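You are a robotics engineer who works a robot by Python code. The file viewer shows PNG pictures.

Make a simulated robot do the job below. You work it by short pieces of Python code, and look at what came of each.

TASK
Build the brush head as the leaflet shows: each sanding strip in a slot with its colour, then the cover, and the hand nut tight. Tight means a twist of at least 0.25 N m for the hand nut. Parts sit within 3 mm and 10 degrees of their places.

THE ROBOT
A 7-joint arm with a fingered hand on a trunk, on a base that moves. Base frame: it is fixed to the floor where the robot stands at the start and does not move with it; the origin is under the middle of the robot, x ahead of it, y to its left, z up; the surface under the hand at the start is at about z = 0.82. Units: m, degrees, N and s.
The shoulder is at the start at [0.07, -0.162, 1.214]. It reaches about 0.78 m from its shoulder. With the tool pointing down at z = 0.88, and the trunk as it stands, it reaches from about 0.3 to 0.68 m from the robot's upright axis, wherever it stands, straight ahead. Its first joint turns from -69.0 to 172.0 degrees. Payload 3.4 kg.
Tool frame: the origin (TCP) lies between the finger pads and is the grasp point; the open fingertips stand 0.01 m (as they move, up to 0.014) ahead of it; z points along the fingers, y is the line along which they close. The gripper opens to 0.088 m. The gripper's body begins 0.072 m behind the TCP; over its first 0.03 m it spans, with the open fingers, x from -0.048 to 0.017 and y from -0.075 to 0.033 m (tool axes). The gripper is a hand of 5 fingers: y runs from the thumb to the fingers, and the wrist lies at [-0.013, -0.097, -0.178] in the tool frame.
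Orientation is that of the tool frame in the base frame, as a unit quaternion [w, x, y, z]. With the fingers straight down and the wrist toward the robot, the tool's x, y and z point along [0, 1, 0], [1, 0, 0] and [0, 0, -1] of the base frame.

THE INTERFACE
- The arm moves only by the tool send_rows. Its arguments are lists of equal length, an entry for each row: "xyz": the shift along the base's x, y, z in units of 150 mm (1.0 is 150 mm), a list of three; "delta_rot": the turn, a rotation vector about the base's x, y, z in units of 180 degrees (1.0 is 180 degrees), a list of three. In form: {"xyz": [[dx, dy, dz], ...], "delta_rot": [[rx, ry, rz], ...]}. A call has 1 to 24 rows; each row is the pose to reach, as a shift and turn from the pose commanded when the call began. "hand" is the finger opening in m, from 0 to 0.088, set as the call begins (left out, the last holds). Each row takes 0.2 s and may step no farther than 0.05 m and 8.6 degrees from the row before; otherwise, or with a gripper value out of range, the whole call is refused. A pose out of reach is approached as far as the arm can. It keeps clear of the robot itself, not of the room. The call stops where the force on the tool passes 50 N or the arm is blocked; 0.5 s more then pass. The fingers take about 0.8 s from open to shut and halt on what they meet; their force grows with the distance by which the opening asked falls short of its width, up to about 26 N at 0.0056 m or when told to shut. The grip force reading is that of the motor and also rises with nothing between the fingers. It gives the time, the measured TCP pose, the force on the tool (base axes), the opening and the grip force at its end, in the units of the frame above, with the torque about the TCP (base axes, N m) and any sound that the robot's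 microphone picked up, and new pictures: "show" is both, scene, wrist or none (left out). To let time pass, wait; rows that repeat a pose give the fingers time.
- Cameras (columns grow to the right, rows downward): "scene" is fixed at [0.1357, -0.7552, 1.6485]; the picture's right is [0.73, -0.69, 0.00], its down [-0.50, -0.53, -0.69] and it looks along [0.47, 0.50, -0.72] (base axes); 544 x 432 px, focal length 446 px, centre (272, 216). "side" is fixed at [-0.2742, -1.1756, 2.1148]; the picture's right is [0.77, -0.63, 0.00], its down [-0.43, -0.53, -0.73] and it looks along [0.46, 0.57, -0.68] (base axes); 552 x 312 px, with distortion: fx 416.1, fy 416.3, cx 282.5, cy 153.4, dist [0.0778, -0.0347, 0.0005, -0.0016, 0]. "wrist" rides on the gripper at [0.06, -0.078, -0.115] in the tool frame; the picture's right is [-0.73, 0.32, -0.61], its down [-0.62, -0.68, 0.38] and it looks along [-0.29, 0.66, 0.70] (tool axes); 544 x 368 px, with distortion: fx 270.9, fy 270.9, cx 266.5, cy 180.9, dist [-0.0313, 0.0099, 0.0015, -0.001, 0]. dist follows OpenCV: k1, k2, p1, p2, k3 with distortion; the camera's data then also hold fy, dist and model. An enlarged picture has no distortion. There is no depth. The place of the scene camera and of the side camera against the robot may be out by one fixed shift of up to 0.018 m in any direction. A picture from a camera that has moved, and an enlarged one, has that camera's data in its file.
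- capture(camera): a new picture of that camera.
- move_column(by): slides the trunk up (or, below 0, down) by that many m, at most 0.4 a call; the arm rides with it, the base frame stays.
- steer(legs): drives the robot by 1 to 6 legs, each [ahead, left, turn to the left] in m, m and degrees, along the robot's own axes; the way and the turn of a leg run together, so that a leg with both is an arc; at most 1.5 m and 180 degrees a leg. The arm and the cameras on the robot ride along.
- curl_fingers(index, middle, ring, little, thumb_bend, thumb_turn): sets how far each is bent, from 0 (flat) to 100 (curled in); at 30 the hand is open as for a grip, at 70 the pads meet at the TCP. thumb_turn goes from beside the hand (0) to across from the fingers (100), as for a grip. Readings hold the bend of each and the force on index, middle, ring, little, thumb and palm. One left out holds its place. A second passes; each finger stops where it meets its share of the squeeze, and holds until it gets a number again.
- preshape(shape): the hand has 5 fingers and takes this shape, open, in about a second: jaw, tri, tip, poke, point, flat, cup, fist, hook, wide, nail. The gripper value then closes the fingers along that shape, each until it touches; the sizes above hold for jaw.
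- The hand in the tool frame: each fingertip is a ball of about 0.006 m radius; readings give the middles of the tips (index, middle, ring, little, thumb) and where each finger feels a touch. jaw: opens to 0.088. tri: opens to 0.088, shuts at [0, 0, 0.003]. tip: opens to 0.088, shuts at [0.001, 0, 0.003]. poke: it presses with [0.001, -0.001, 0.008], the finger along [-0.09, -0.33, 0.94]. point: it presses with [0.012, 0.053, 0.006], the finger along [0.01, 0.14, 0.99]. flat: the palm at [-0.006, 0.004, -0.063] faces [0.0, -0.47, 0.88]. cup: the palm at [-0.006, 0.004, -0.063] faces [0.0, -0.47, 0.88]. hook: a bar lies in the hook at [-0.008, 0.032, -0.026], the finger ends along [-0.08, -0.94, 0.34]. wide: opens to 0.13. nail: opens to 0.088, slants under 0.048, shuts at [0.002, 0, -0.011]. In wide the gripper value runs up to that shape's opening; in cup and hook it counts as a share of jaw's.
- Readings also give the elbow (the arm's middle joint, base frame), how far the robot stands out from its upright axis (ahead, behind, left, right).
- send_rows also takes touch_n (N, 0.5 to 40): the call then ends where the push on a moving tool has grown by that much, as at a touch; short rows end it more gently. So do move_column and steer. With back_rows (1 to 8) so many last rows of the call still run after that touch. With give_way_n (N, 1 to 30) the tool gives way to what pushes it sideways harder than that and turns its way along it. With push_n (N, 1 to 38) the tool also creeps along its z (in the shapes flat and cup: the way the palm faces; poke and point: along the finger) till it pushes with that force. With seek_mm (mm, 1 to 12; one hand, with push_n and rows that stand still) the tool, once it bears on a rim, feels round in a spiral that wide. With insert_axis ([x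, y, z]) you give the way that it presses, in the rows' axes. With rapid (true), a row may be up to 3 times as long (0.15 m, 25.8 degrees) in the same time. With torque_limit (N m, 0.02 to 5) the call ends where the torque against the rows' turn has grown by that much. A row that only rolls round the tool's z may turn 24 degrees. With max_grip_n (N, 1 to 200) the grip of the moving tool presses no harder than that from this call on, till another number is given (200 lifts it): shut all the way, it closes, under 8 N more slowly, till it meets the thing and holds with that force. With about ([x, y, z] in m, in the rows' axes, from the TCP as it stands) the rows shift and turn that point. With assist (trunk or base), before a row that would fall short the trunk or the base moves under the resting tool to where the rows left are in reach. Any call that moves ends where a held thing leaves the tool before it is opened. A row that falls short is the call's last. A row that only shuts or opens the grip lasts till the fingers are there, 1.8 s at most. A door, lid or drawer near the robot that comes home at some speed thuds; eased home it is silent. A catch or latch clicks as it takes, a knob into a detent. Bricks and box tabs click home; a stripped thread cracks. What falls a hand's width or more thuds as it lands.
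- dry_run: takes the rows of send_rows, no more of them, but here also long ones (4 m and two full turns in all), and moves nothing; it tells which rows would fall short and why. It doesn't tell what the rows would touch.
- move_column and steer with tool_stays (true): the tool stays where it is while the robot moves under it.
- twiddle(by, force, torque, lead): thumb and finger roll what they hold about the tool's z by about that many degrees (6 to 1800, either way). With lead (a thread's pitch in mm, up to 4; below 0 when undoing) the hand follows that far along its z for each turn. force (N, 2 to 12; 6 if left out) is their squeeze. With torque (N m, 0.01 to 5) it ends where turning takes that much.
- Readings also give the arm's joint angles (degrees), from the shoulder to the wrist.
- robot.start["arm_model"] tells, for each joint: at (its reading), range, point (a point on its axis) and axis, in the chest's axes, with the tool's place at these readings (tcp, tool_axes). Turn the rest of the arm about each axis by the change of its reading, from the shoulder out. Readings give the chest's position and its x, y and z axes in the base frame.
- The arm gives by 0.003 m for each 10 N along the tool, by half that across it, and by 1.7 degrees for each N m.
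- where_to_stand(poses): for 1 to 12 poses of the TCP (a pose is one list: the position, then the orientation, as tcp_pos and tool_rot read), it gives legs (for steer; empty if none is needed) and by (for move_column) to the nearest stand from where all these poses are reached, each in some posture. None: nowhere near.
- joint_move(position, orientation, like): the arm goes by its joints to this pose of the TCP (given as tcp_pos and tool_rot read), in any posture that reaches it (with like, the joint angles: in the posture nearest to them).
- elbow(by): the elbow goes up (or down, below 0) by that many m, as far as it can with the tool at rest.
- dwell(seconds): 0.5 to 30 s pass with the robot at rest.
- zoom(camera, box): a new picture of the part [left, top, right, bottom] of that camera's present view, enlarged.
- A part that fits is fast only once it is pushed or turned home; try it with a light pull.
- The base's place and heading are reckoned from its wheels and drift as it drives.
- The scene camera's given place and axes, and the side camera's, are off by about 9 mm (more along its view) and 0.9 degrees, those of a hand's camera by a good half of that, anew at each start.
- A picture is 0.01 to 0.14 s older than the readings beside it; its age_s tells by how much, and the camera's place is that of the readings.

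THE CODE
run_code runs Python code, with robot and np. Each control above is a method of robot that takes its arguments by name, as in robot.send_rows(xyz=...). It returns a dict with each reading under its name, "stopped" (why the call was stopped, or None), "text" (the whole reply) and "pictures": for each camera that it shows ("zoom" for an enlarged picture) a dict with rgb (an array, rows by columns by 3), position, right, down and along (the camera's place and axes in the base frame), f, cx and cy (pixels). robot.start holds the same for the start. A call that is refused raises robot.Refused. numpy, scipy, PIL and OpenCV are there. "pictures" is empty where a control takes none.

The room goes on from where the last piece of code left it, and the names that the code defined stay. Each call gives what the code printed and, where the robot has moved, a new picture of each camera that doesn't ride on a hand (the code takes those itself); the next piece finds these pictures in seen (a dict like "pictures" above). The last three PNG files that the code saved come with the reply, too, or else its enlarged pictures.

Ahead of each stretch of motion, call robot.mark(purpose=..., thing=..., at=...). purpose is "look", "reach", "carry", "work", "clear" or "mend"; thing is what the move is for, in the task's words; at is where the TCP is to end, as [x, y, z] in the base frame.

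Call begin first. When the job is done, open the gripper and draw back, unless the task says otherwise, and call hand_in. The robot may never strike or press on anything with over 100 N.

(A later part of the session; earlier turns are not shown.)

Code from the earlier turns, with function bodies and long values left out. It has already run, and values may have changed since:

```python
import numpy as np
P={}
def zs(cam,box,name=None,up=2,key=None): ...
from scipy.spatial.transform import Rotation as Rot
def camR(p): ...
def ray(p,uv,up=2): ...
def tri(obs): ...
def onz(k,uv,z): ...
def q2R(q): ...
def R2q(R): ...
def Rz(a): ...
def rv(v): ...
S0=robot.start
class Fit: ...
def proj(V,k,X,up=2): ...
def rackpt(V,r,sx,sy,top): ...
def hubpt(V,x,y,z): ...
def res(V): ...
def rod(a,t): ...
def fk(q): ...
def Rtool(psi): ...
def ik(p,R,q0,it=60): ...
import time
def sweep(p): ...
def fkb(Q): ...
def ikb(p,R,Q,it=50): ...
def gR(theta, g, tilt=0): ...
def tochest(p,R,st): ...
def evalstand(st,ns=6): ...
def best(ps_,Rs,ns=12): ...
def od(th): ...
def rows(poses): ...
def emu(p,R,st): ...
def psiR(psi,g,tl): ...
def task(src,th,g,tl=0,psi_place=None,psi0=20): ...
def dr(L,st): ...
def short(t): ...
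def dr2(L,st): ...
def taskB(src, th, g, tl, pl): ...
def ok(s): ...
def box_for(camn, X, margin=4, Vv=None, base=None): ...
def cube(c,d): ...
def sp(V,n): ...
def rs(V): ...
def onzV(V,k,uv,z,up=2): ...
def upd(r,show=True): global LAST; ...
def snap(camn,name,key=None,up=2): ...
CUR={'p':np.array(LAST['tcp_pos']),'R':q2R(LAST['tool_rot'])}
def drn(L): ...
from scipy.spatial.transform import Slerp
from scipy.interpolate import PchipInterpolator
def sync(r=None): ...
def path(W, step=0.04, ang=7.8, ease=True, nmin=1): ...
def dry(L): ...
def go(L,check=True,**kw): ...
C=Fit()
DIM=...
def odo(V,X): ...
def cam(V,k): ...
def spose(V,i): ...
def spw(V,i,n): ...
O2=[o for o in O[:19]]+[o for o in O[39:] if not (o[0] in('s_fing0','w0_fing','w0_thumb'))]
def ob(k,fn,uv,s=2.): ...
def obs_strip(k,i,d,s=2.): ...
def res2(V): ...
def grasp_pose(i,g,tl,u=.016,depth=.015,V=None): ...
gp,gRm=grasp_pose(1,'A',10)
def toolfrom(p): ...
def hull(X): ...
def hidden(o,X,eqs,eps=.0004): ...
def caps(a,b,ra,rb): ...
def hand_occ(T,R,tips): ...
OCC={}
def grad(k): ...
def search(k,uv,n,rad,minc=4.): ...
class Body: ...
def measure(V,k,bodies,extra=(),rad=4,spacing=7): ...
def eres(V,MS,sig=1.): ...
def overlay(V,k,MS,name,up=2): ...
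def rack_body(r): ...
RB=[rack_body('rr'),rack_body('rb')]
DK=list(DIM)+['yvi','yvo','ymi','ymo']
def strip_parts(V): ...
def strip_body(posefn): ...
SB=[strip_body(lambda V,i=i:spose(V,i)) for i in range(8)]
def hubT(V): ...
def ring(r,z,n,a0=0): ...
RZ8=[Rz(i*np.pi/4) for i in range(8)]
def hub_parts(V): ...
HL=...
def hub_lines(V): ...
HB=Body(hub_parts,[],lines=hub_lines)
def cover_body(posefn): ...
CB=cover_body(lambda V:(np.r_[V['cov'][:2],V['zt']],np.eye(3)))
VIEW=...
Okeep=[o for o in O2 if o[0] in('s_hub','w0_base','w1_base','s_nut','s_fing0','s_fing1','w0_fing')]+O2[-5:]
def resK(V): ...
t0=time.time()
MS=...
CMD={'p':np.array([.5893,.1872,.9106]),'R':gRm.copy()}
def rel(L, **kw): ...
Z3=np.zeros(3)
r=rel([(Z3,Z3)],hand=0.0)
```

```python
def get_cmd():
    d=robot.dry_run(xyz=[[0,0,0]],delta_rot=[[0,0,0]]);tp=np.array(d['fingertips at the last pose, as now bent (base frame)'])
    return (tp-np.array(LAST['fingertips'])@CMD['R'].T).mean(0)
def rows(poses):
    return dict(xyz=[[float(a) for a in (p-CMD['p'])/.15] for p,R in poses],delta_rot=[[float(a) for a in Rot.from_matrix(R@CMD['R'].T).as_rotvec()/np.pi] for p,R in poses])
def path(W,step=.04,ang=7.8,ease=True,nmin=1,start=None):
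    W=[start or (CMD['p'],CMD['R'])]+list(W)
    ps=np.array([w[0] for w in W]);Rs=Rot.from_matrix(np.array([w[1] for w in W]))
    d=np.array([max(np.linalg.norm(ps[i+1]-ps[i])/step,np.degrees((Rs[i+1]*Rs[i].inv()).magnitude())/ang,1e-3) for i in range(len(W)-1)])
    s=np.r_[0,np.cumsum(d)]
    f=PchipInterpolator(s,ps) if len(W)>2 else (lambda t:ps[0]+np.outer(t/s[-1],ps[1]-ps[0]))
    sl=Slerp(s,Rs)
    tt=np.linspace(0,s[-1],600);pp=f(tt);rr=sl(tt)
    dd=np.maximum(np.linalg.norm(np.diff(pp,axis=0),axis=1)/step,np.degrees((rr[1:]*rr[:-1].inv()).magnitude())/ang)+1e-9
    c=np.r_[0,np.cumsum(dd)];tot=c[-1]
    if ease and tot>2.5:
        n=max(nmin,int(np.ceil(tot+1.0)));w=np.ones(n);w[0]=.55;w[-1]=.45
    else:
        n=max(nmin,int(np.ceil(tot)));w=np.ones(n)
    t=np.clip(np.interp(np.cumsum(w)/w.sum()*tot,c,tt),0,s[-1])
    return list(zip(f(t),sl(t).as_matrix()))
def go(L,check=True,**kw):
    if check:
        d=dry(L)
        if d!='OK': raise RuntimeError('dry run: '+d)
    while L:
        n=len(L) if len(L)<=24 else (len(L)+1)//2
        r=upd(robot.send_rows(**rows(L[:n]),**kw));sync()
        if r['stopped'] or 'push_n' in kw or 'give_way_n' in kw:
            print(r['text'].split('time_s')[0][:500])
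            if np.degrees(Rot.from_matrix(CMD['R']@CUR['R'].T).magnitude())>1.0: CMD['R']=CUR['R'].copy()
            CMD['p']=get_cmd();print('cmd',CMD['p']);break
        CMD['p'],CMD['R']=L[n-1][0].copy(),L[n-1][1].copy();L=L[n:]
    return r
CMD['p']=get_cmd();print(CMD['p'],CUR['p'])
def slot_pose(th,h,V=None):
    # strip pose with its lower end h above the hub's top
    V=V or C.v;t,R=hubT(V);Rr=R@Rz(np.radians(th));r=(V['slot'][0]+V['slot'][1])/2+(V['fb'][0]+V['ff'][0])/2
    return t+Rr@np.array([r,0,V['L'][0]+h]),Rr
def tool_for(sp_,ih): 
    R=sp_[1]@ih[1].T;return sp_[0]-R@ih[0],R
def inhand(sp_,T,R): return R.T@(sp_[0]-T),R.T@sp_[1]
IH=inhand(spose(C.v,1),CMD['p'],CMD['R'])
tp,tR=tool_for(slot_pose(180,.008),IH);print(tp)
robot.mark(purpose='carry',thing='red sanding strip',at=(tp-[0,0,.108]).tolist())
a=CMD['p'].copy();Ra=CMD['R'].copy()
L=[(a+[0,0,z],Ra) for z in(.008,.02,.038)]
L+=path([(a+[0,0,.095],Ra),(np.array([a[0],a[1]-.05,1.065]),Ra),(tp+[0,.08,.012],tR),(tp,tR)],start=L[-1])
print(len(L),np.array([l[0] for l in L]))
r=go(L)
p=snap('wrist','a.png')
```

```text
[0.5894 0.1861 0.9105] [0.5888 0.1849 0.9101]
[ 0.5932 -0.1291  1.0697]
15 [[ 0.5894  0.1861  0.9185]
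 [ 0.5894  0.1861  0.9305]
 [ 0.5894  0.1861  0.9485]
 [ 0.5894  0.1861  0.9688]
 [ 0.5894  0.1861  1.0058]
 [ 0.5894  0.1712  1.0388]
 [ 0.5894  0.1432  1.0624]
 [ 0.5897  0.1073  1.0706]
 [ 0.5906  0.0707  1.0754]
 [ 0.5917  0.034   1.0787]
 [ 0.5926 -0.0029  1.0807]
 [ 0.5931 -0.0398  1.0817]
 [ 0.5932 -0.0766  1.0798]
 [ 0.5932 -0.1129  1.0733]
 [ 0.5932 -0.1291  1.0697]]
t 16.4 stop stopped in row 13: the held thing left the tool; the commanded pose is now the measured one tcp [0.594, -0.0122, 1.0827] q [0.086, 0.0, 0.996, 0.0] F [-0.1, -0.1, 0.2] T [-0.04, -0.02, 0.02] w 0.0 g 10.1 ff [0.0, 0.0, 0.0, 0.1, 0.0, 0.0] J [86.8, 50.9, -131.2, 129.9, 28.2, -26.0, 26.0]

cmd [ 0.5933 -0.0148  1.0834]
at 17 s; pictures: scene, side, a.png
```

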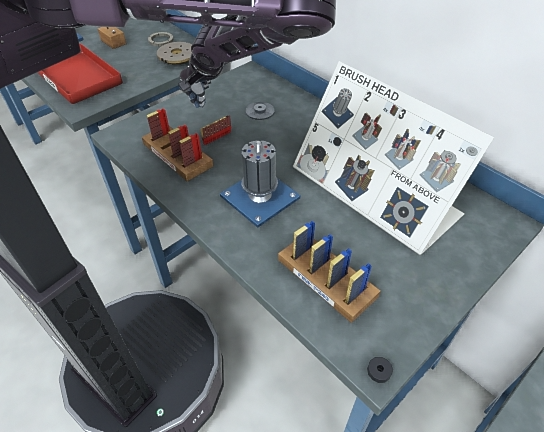

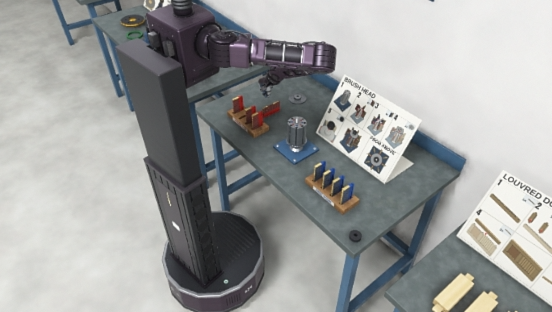

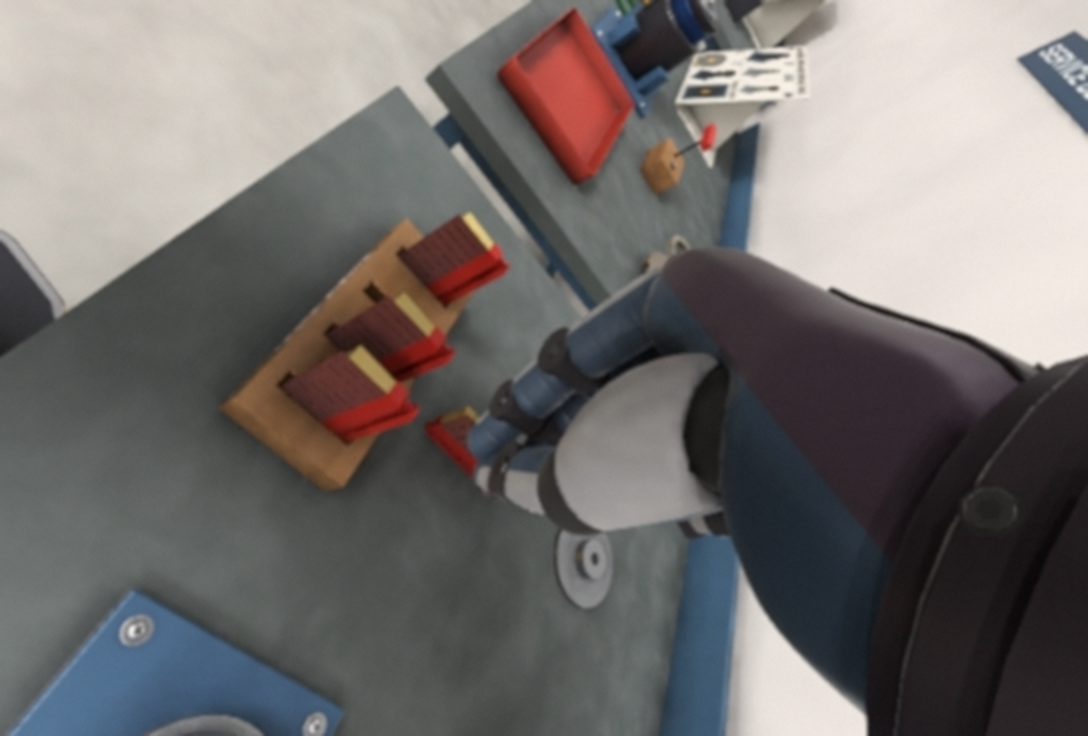

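```python
print(LAST['text'])
zs('scene',[135,100,245,187],'a.png',key='s_drop')
zs('scene',[195,108,240,148],'b.png',key='s_drop2')
zs('wrist',[100,95,270,255],'c.png',key='w5_a')
```

```text
time_s: 16.4
tcp_pos: [0.594, -0.0122, 1.0827]
tool_rot: [0.086, 0.0, 0.996, 0.0]
contact_force: [-0.1, -0.1, 0.2]
wrist_torque: [-0.04, -0.02, 0.02]
gripper_width: 0.0
grip_force: 10.1
shape: tri
bend: [68.0, 71.0, 95.0, 96.0, 70.0, 100.0]
finger forces: [0.0, 0.0, 0.0, 0.1, 0.0, 0.0]
fingertips: [[0.0067, 0.0053, 0.0043], [-0.0081, 0.0039, 0.0032], [-0.0208, -0.0066, -0.0466], [-0.0301, -0.0069, -0.052], [0.0007, -0.0033, 0.0028]]
joint angles: [86.8, 50.9, -131.2, 129.9, 28.2, -26.0, 26.0]
elbow: [0.5761, -0.3274, 1.4059]
joints allow a turn about the tool's z of: [60.0, -20.0]
trunk travel left (down, up): [-0.928, 0.012]
robot x, y, heading: [0.2423, 0.0135, 7.8]
stands out: [0.384, 0.261, 0.261, 0.46]
chest position: [0.249, 0.0175, 1.4381]
chest axes: [[0.9902, 0.1399, -0.0022], [-0.1399, 0.9902, -0.0003], [0.0021, 0.0006, 1.0]]
heard: thud
stopped in row 13: the held thing left the tool; the commanded pose is now the measured one
at 17 s; pictures: a.png, b.png, c.png
```

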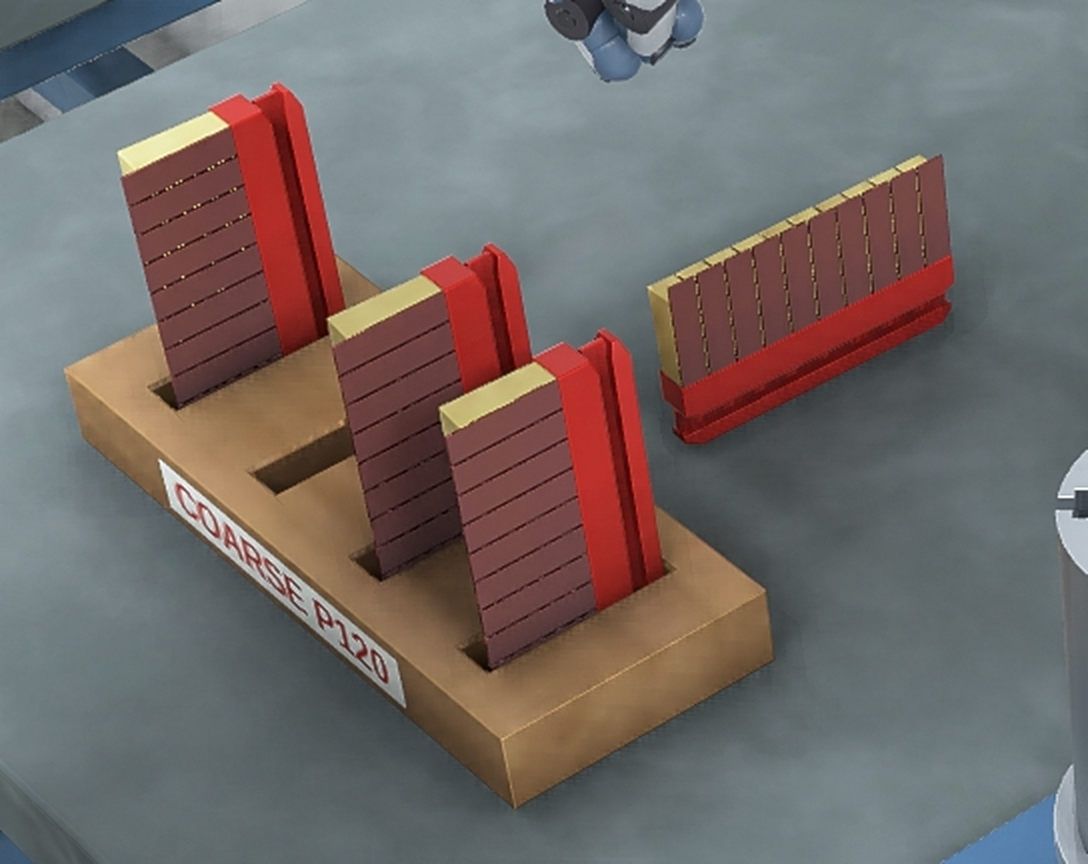

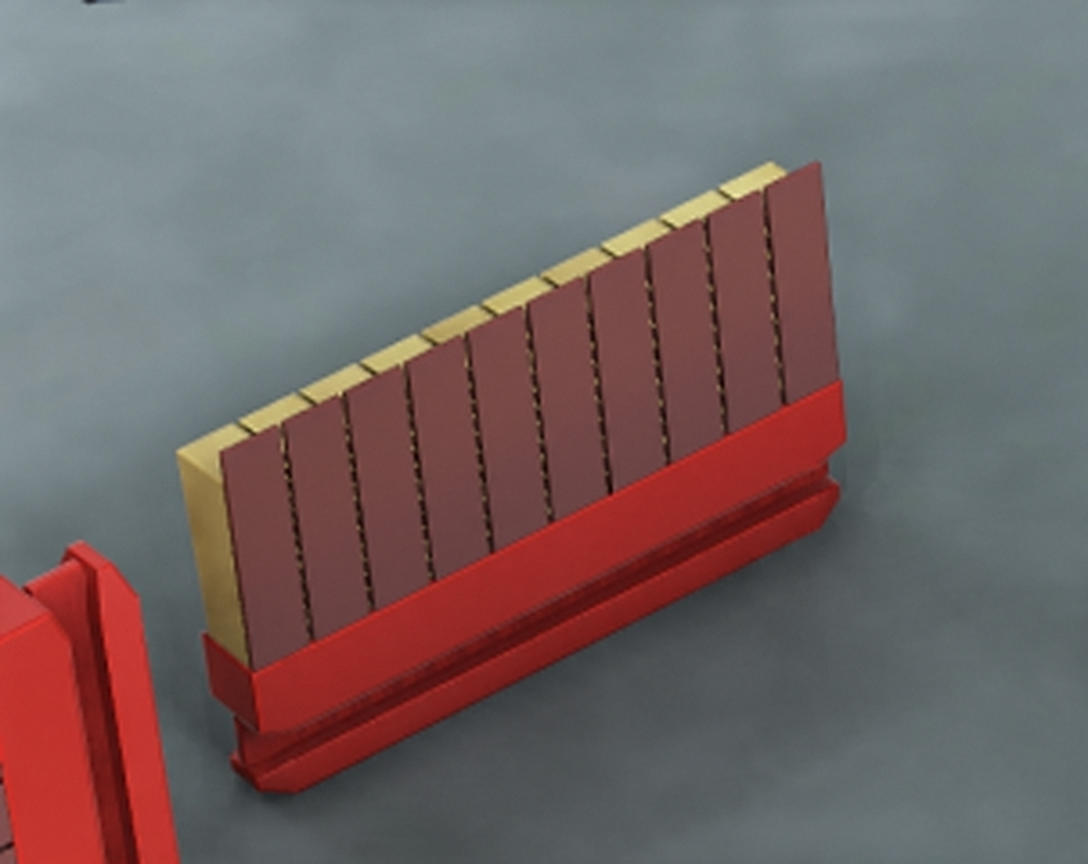

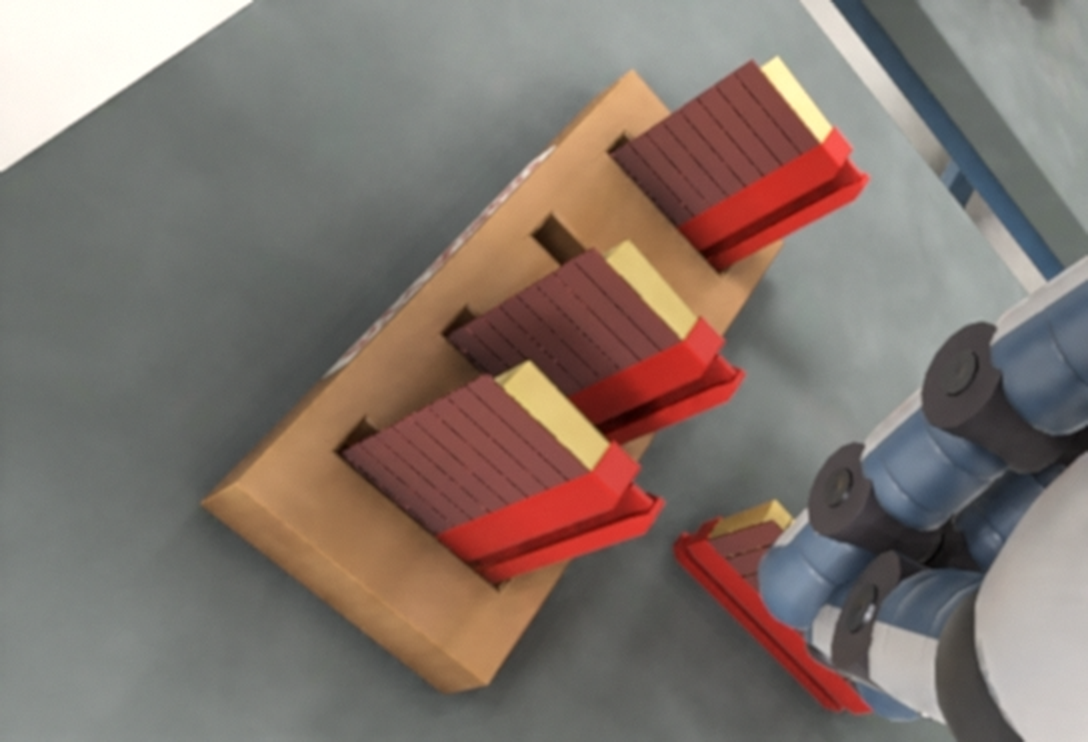

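```python
def sub(keys_new):
    G=Fit();G.v={k:v.copy() for k,v in C.v.items()}
    for k,(v,s) in keys_new.items(): G.add(k,v,s)
    return G
Ry90=rv([0,np.pi/2,0])
def dpose(V): return V['dp'],rv(V['dr'])@Ry90@Rz(np.pi)
a=onzV(C.v,'s_drop2',(821,161),C.v['zt'][0]+.059);b=onzV(C.v,'s_drop2',(220,452),C.v['zt'][0]+.059);print(a,b,np.linalg.norm(a-b))
G=sub({'dp':(a+[0,.006,-.0356],[.01,.01,.0005]),'dr':([0,0,np.arctan2(*(a-b)[[1,0]])],[.005,.005,.05]),'L':(np.linalg.norm(a-b),.004),'ew5':(np.zeros(6),[.0006]*3+[.0015]*3),
  **{k:(C.v[k],.005) for k in('rr','p0','p2','p3')},**{k:(C.v[k],.02) for k in('r0','r2','r3')}})
DB=strip_body(dpose);OCC['w5_a']=hand_occ(CUR['p'],CUR['R'],LAST['fingertips'])
for rad in(6,3,3):
    MS=[m for k in('s_drop','w5_a') for m in measure(G.v,k,[SB[0],SB[2],SB[3],RB[0],DB],rad=rad,spacing=8)]+measure(G.v,'s_drop2',[SB[3],DB],rad=rad)
    G.solve(lambda V:eres(V,MS,1.),keys=list(G.pr),loss='cauchy',nfev=8)
for k in G.pr: print(k,G.v[k],'was',C.v.get(k))
overlay(G.v,'s_drop2',MS,'a.png');overlay(G.v,'w5_a',MS,'b.png')
```

```text
[0.7837 0.1385 0.8801] [0.6848 0.1411 0.8801] 0.09893286959488394
dp [0.7841 0.1447 0.8436] was None
dr [-0.0132 -0.0008 -0.0247] was None
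L [0.0989] was [0.1003]
ew5 [ 0.     -0.0005 -0.0002  0.0002 -0.0036 -0.0006] was None
rr [0.6009 0.1595 0.0101] was [0.601  0.1592 0.0106]
p0 [0.6059 0.2368] was [0.606  0.2371]
p2 [0.6069 0.1333] was [0.6069 0.1336]
p3 [0.6075 0.0817] was [0.6075 0.0817]
r0 [ 0.0195 -0.0085 -0.0006] was [ 0.0003 -0.0037  0.0004]
r2 [ 0.0079 -0.0062 -0.0043] was [-0.0005 -0.0012 -0.0009]
r3 [ 0.0055 -0.007  -0.0024] was [ 0.0009 -0.0034  0.0013]
at 17 s; pictures: a.png, b.png
```

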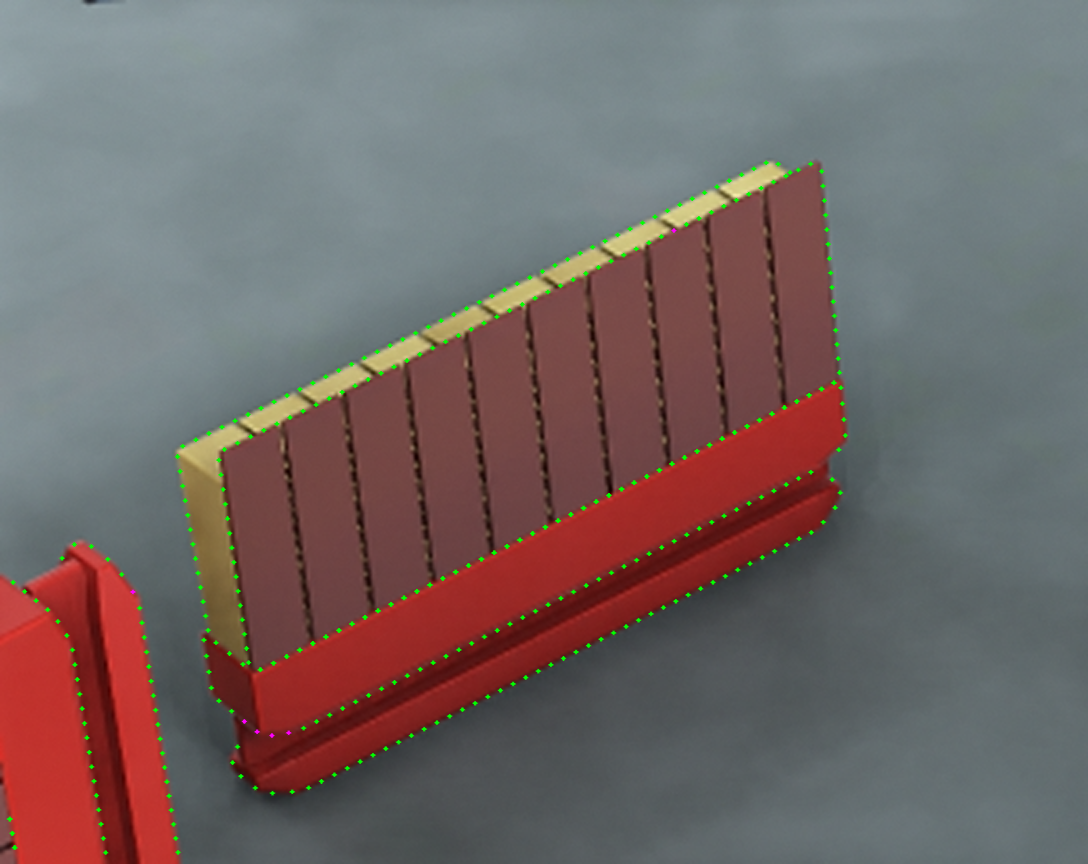

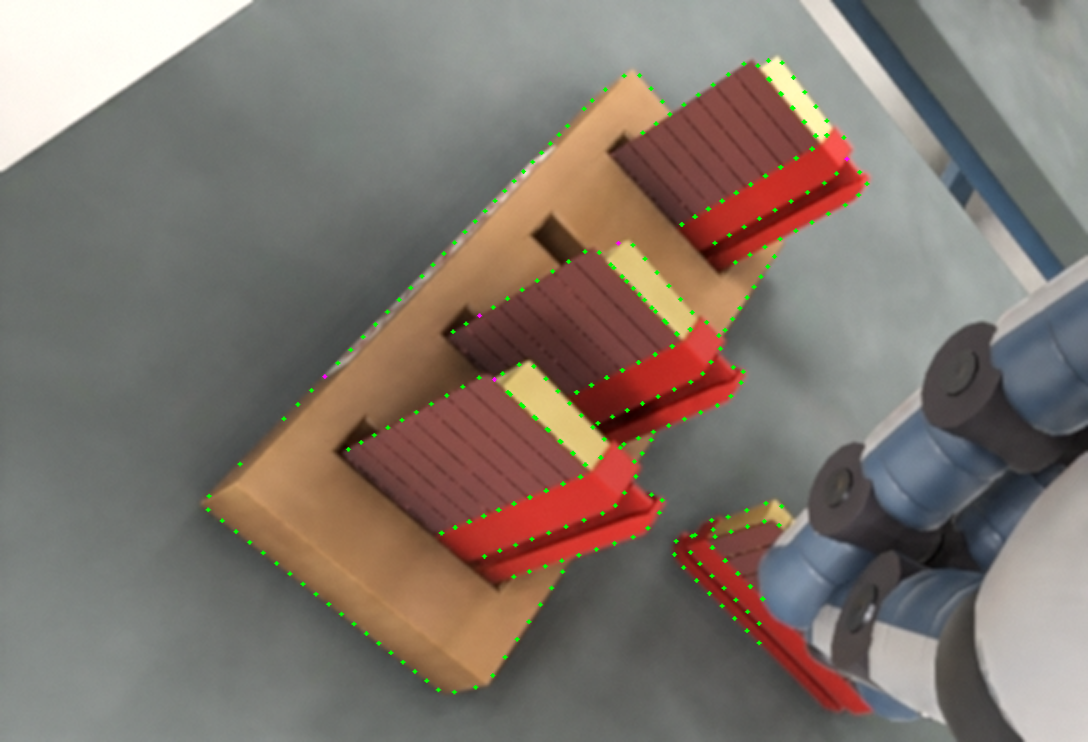

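```python
C.v['L']=np.array([.0989]);C.pr['L']=(np.array([.0989]),np.array([.0003]))
DP=(G.v['dp'].copy(),dpose(G.v)[1].copy())
def ih_for(g,tl,u,depth):
    # strip (outward = -x, top at origin) -> in-hand pose
    Rt=gR(180,g,tl);return inhand((np.zeros(3),Rz(np.pi)),np.array([-u,0,-depth]),Rt)
ST=lambda H:(LAST['chest position'][0],LAST['chest position'][1],8.0,H)
for tl in(60,75,90):
  for depth in(.025,.04):
    ih=ih_for('A',tl,.012,depth);s=f'tilt {tl} depth {depth}:'
    for H in(1.15,1.22,1.3,1.37,1.44):
        L=[tool_for(DP,ih),tool_for(slot_pose(180,.008),ih),tool_for(slot_pose(180,-.1),ih)]
        L=[tochest(p,R,ST(H)) for p,R in L];Q,m=best(np.array([l[0] for l in L]),np.array([l[1] for l in L]),30)
        s+=f'  H{H} {np.round(m)}'
    print(s)
ih=ih_for('A',80,.012,.035)
for H in(1.22,1.3):
    L=[tool_for(DP,ih),tool_for(slot_pose(180,.008),ih),tool_for(slot_pose(180,-.1),ih)];print([l[0] for l in L])
    L=[tochest(p,R,ST(H)) for p,R in L];Q,m=best(np.array([l[0] for l in L]),np.array([l[1] for l in L]),30);print(np.degrees(Q).round(),m)
```

```text
tilt 60 depth 0.025:  H1.15 [  5. -99. -12.]  H1.22 [-99. -16.  -2.]  H1.3 [-99.  -7.  13.]  H1.37 [-99.   5.  28.]  H1.44 [-99.  19.  44.]
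tilt 60 depth 0.04:  H1.15 [ 15. -99. -11.]  H1.22 [-99. -15.   0.]  H1.3 [-99.  -4.  16.]  H1.37 [-99.   8.  31.]  H1.44 [-99.  23.  47.]
tilt 75 depth 0.025:  H1.15 [ 28. -99.  -9.]  H1.22 [ 30. -15.   3.]  H1.3 [-99.  -2.  20.]  H1.37 [-99.  12.  37.]  H1.44 [-99.  27.  42.]
tilt 75 depth 0.04:  H1.15 [ 28. -99.  -7.]  H1.22 [ 33. -13.   6.]  H1.3 [25.  1. 23.]  H1.37 [-99.  15.  40.]  H1.44 [-99.  31.  37.]
tilt 90 depth 0.025:  H1.15 [ 38. -99.  -2.]  H1.22 [25. -9. 12.]  H1.3 [34.  6. 30.]  H1.37 [-99.  21.  32.]  H1.44 [-99.  28.  31.]
tilt 90 depth 0.04:  H1.15 [ 36. -17.   1.]  H1.22 [42. -6. 15.]  H1.3 [36.  9. 34.]  H1.37 [25. 24. 33.]  H1.44 [-99.  31.  24.]
[array([0.7491, 0.1457, 0.8555]), array([ 0.5983, -0.1299,  1.0483]), array([ 0.5983, -0.1299,  0.9403])]
[[  72.   14.  -98.   61.  -65.   48.  133.]
 [ 157.   76.  136.  156.  102.   56. -137.]
 [ 157.  101.  133.  136.   90.   44. -136.]] [ 33.0881 -11.5183   7.93  ]
[array([0.7491, 0.1457, 0.8555]), array([ 0.5983, -0.1299,  1.0483]), array([ 0.5983, -0.1299,  0.9403])]
[[  58.    6.  -83.   40.  -75.   53.  119.]
 [ 157.   95.  134.  142.   94.   46. -138.]
 [ -39.   52.  -20.  119.   50.   22. -107.]] [28.0041  2.4216 25.2456]
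at 17 s; pictures: none, as the robot has not moved
```

```python
P['s_full']=S0['pictures']['scene'];zt=C.v['zt'][0]
bl=onzV(C.v,'s_full',(294,168),zt,1);br=onzV(C.v,'s_full',(420,253),zt,1);print(bl,br)
for uv,b in(((338,61),bl),((493,138),br)):
    o,R=cam(C.v,'s_full');d=onzV(C.v,'s_full',uv,zt,1)-o;e=(br-bl)/np.linalg.norm(br-bl);print(o+d*((b-o)@e)/(d@e))
IH=ih_for('A',90,.010,.042)
gp,gRm=tool_for(DP,IH);hp,hR=tool_for(slot_pose(180,.008),IH);ep,eR=tool_for(slot_pose(180,-.1),IH);print(gp,hp,ep)
def mix(Ra,Rb,s): return Slerp([0,1],Rot.from_matrix([Ra,Rb]))(s).as_matrix()
for dH in(-.05,-.07,-.09):
    up=np.array([0,0,-dH])
    W=[(CMD['p']-up,CMD['R']),(gp+[-.03,-.03,.1],gRm),(gp+[0,0,.03],gRm),(gp,gRm),(gp+[0,0,.05],gRm),(np.array([.72,.09,1.0]),mix(gRm,hR,.2)),(np.array([.65,0,1.06]),mix(gRm,hR,.55)),(hp+[0,.03,.015],mix(gRm,hR,.95)),(hp,hR),(hp+[0,0,-.05],hR),(ep,eR),(ep+[-.05,0,.01],eR)]
    print(dH,drn([(p+up,R) for p,R in W]))
```

```text
[ 0.8086 -0.1066  0.8211] [ 0.8189 -0.5181  0.8211]
[ 0.9518 -0.103   1.0876]
[ 0.9808 -0.514   1.0693]
[0.7421 0.1458 0.8535] [ 0.6003 -0.1299  1.0413] [ 0.6003 -0.1299  0.9333]
-0.05 r4:thearmisstretched:0.0
-0.07 OK
-0.09 OK
at 17 s; pictures: scene, side
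```

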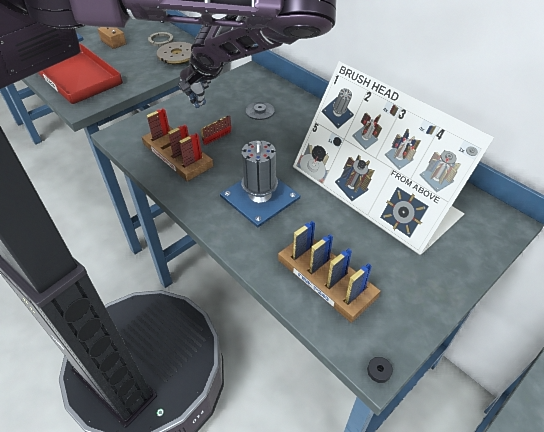

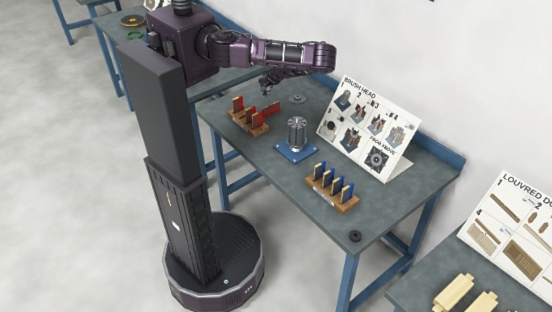

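```python
robot.mark(purpose='mend',thing='fallen red sanding strip',at=gp.tolist())
r=upd(robot.move_column(by=-0.085));sync();CMD['p']=get_cmd();print(CMD['p'])
r=go(path([(gp+[-.04,-.04,.105],gRm),(gp+[0,0,.05],gRm)]),hand=0.036)
print(CUR['p']-CMD['p'])
Xd=np.concatenate(DB.parts(G.v))
zs('wrist',box_for('wrist',Xd,8,C.v),'a.png',key='w6_a')
zs('scene',box_for('scene',np.r_[Xd,cube(CUR['p'],[.02,.03,.02])],3,C.v),'b.png',key='s_6')
OCC['w6_a']=OCC['s_6']=hand_occ(CUR['p'],CUR['R'],LAST['fingertips']);T6,R6,tp6=CUR['p'].copy(),CUR['R'].copy(),np.array(LAST['fingertips'])
G=sub({'dp':(G.v['dp'],[.003,.003,.0005]),'dr':(G.v['dr'],[.005,.005,.02]),'ew6':(np.zeros(6),[.0007]*3+[.0015]*3)})
for rad in(8,4,3):
    MS=[m for k in('s_drop2','w6_a') for m in measure(G.v,k,[DB],rad=rad,spacing=8)]
    G.solve(lambda V:eres(V,MS,1.),keys=list(G.pr),loss='cauchy',nfev=8)
for k in G.pr: print(k,G.v[k])
overlay(G.v,'w6_a',MS,'a.png');print(proj(G.v,'s_6',T6+tp6@R6.T),proj(G.v,'w6_a',T6+tp6@R6.T),toolfrom(P['w6_a'])[0]-T6)
```

```text
t 18.5 stop None tcp [0.5929, -0.0168, 0.9989] q [0.086, 0.001, 0.996, 0.001] F [-0.1, -0.2, -0.7] T [0.01, -0.01, -0.03] w 0.0 g 15.4 ff [0.0, 0.1, 0.0, 0.0, 0.0, 0.1] J [87.1, 51.2, -131.4, 130.0, 28.3, -25.8, 25.8]
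[ 0.5932 -0.0149  0.9985]
t 20.7 stop None tcp [0.7417, 0.1465, 0.904] q [0.001, 0.011, 1.0, -0.007] F [0.4, -1.0, 0.6] T [-0.03, 0.03, 0.01] w 0.0363 g 0.1 ff [0.1, 0.0, 0.0, 0.0, 0.0, 0.0] J [81.7, 0.0, -147.9, 58.4, 13.2, 19.9, 81.0]
[-0.0004  0.0007  0.0005]
dp [0.7841 0.1447 0.8435]
dr [-0.0131  0.     -0.0237]
ew6 [ 0.0011  0.0001  0.0022 -0.0005 -0.0006 -0.0006]
[[433.2929 241.7011]
 [508.4368 209.363 ]
 [649.6217  -3.0208]
 [697.6338 -50.3639]
 [642.5818 347.9316]] [[ 851.7091  123.6377]
 [ 948.7425  213.3517]
 [1345.4908  404.3415]
 [1476.7541  469.2583]
 [ 713.4496  564.3851]] [ 0.0002 -0.0005 -0.0013]
at 21 s; pictures: scene, side, b.png, a.png
```

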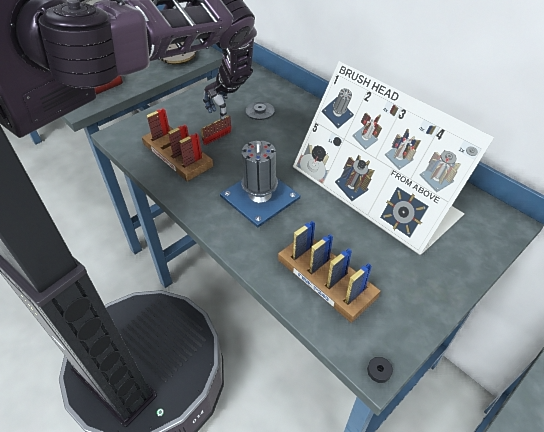

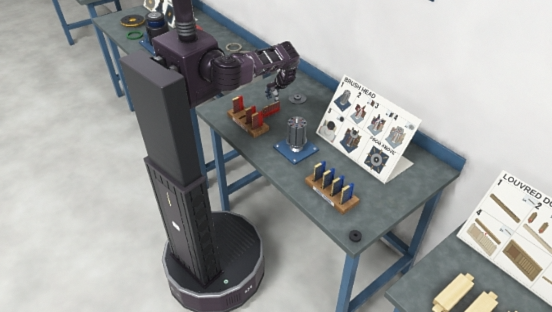

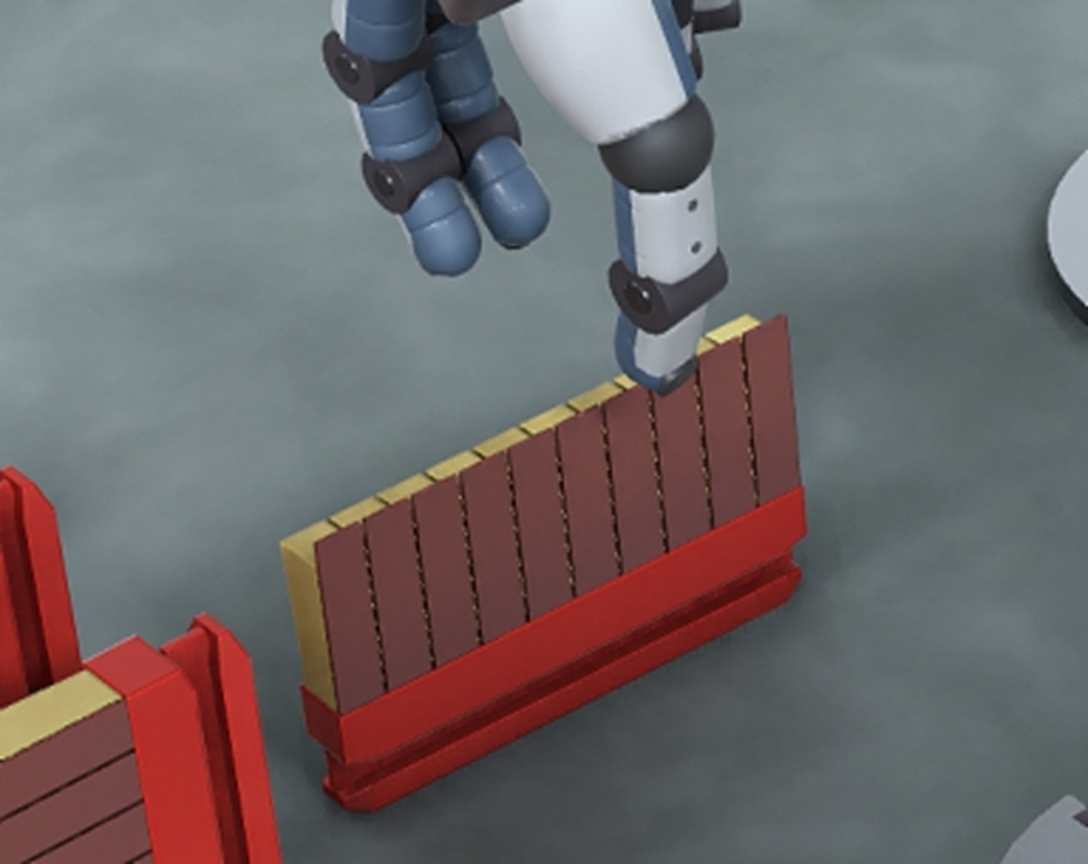

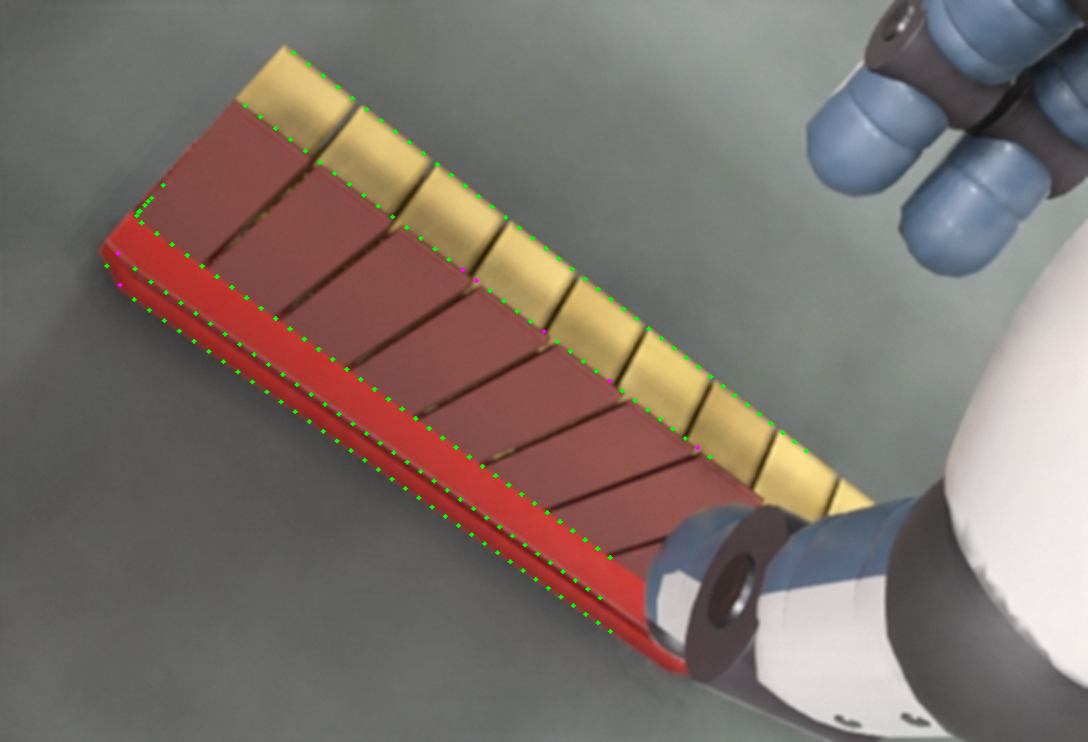

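```python
g2=gp+[0,-.0008,0]
r=go(path([(g2,gRm)],step=.018),hand=0.028)
r=go([(CMD['p'],CMD['R'])],hand=0.0,max_grip_n=12);print(r['fingertips'],r.get('touch'))
r=go([(g2+[0,0,z],gRm) for z in(.006,.016,.03)]);print(r['fingertips'],r.get('touch'))
def held_fit(tag,ih,T=None,R=None,wide=(10,5,3),cams=('wrist','scene'),others=(),show=True):
    # fit the held strip's pose in the world from wrist and scene zooms
    T=CUR['p'] if T is None else T;R=CUR['R'] if R is None else R
    t0_,R0_=T+R@ih[0],R@ih[1]
    G=sub({'hp':(t0_,.004),'hr':([0,0,0],.06),'ew'+tag:(np.zeros(6),[.0008]*3+[.002]*3)})
    piv=np.array([.01,0,-.04])
    fn=lambda V:(V['hp']+R0_@piv-rv(V['hr'])@R0_@piv,rv(V['hr'])@R0_)
    B=strip_body(fn);X=np.concatenate(B.parts(G.v));ks=[]
    for c in cams:
        k=f'w{tag}_h' if c=='wrist' else f's_h{tag}';zs(c,box_for(c,X,10 if c=='wrist' else 4,C.v),key=k);ks.append(k)
        OCC[k]=hand_occ(T,R,LAST['fingertips'])
    for rad in wide:
        MS=[m for k in ks for m in measure(G.v,k,[B]+list(others),rad=rad,spacing=7)]
        G.solve(lambda V:eres(V,MS,1.),keys=list(G.pr),loss='cauchy',nfev=8)
    for k,n in zip(ks,('a.png','b.png')): overlay(G.v,k,MS,n)
    s=fn(G.v);print('shift mm',(G.v['hp']-t0_)*1000,'rot deg',np.degrees(G.v['hr']),'ew',G.v['ew'+tag],'med',np.median(np.abs(eres(G.v,MS))))
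    return s,G
s7,G7=held_fit('7',IH)
```

```text
t 22.0 stop None tcp [0.7418, 0.1455, 0.8526] q [0.001, 0.011, 1.0, -0.007] F [0.2, -0.2, -0.4] T [-0.03, 0.01, 0.0] w 0.0268 g 0.1 ff [0.1, 0.1, 0.1, 0.1, 0.0, 0.0] J [68.2, -1.3, -140.4, 40.5, -1.4, 25.8, 85.8]
t 23.7 stop None tcp [0.742, 0.1455, 0.8528] q [0.002, 0.011, 1.0, -0.007] F [-0.3, -0.3, 0.5] T [0.04, -0.03, -0.01] w 0.0032 g 12.2 ff [6.8, 5.4, 0.0, 0.1, 12.1, 0.1] J [68.3, -1.3, -140.5, 40.7, -1.4, 25.7, 85.8]
[[0.0076, 0.006, 0.0043], [-0.0078, 0.0085, 0.0046], [-0.0205, -0.0057, -0.0508], [-0.0296, -0.0069, -0.0557], [0.0005, -0.012, 0.0028]] [[0.0075, 0.0037, 0.0041], [-0.0079, 0.0031, 0.0036], None, None, [0.0006, -0.0079, 0.0029]]
t 24.9 stop None tcp [0.7406, 0.1437, 0.8848] q [0.001, 0.011, 1.0, -0.005] F [-0.2, 0.3, 0.3] T [-0.02, 0.01, 0.03] w 0.0032 g 12.0 ff [6.6, 5.4, 0.1, 0.0, 12.0, 0.0] J [74.2, 3.3, -136.3, 53.2, -13.5, 21.0, 96.2]
[[0.0078, 0.0076, 0.0037], [-0.0078, 0.0085, 0.0046], [-0.0215, -0.0052, -0.053], [-0.0293, -0.0054, -0.0583], [0.0005, -0.012, 0.0028]] [[0.0078, 0.003, 0.0038], [-0.0077, 0.005, 0.0044], None, None, [0.0003, -0.0085, 0.0031]]
shift mm [ 0.3806 -1.1494 -0.0933] rot deg [-1.642  -0.8397  3.4662] ew [-0.0001 -0.0104 -0.0007  0.0406 -0.001   0.0003] med 0.1844123418400911
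at 25 s; pictures: scene, side, a.png, b.png
```

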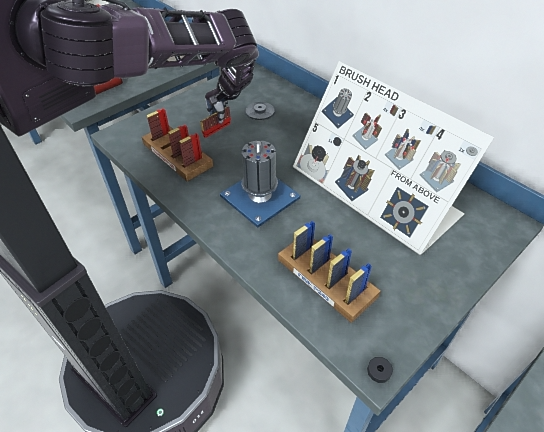

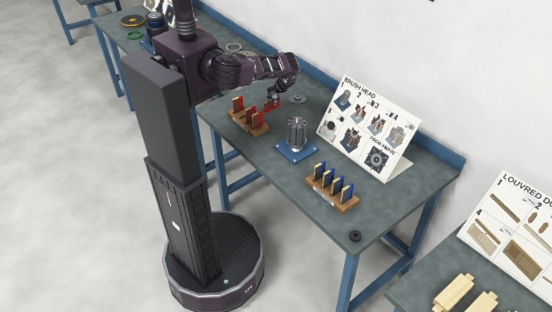

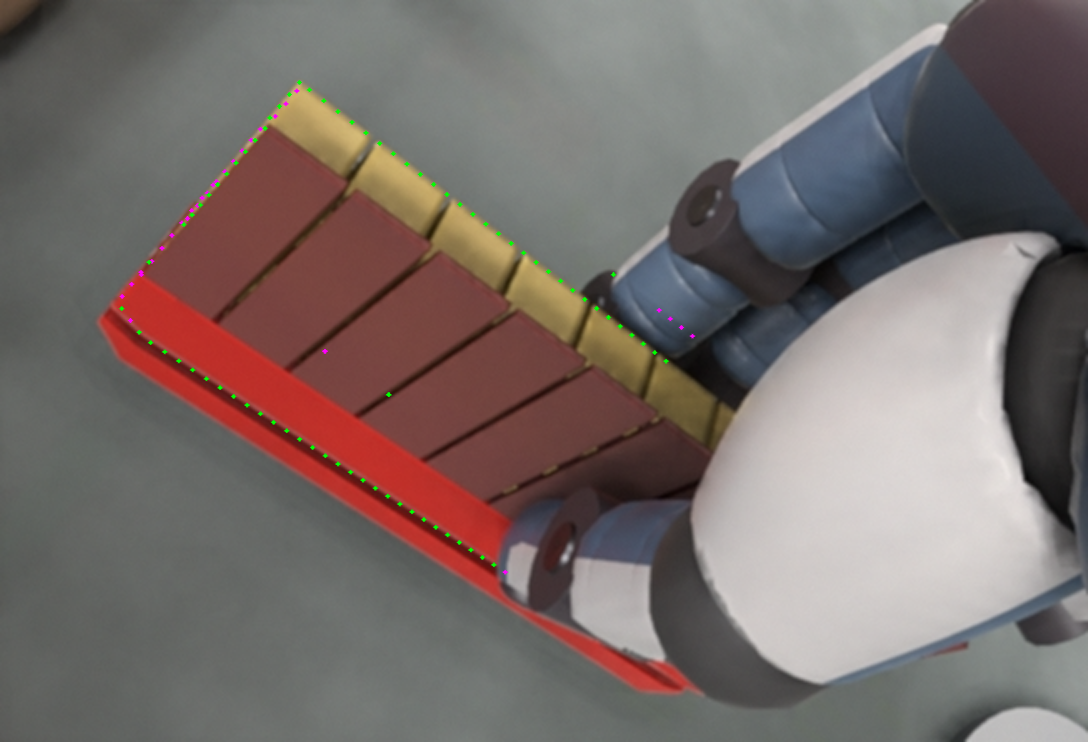

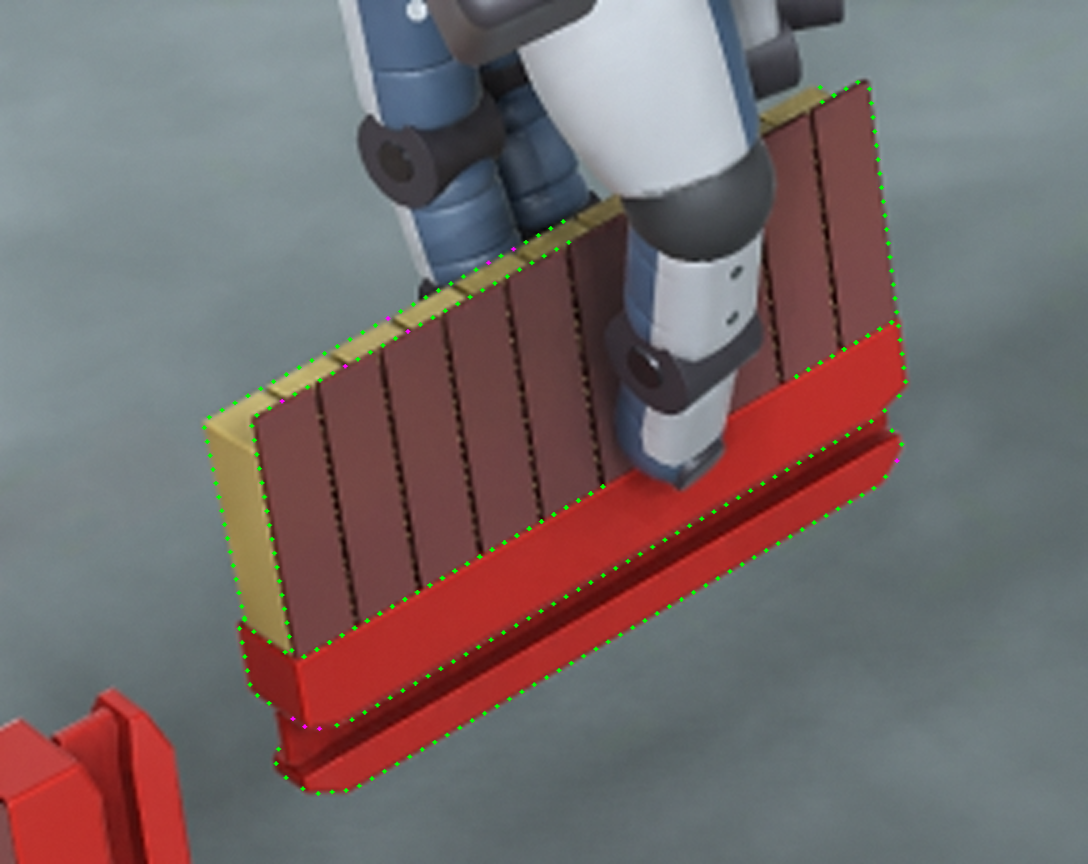

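```python
def rob(e,c=1.5): return np.sign(e)*c*np.sqrt(np.log1p((e/c)**2))
def held_fit(tag,ih,T=None,R=None,others=(),stages=None,shoot=True,extraX=None,hubkey=False,quiet=False):
    T=CUR['p'] if T is None else T;R=CUR['R'] if R is None else R
    t0_,R0_=T+R@ih[0],R@ih[1]
    piv=R0_.T@(T-t0_)
    G=sub({'hp':(t0_,.003),'hr':([0,0,0],.06),'ew'+tag:(np.zeros(6),[.0008]*3+[.002]*3)})
    def fn(V): Q=rv(V['hr'])@R0_;return V['hp']+R0_@piv-Q@piv,Q
    B=strip_body(fn);X=np.concatenate(B.parts(G.v))
    if extraX is not None: X=np.r_[X,extraX]
    kw,ks=f'w{tag}_h',f's_h{tag}'
    if shoot:
        zs('wrist',box_for('wrist',X,12,C.v),key=kw);zs('scene',box_for('scene',X,4,C.v),key=ks)
        OCC[kw]=OCC[ks]=hand_occ(T,R,LAST['fingertips'])
    for kk,rad in stages or [([ks],14),([ks],8),([ks],4),([ks,kw],7),([ks,kw],4),([ks,kw],3)]:
        MS=[m for k in kk for m in measure(G.v,k,[B]+list(others),rad=rad,spacing=7)]
        G.solve(lambda V:rob(eres(V,MS,1.),max(1,rad/3))/2,keys=list(G.pr),loss='linear',nfev=10)
    for k,n in zip((kw,ks),('a.png','b.png')): overlay(G.v,k,MS,n)
    s=fn(G.v);e=eres(G.v,MS);G.fn=fn;G.B=B;G.MS=MS
    if not quiet: print('shift mm',(G.v['hp']-t0_)*1000,'rot deg',np.degrees(G.v['hr']),'ew',G.v['ew'+tag],'med',round(np.median(np.abs(e)),2),'inl',round(np.mean(np.abs(e)<1),2),len(e))
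    return s,G
s7,G7=held_fit('7',IH,shoot=False)
```

```text
shift mm [ 0.3928 -1.2343 -0.17  ] rot deg [-1.5757 -0.7863  3.5033] ew [-0.      0.0006  0.0009  0.0006 -0.0011  0.0001] med 0.2 inl 0.92 514
at 25 s; pictures: a.png, b.png
```

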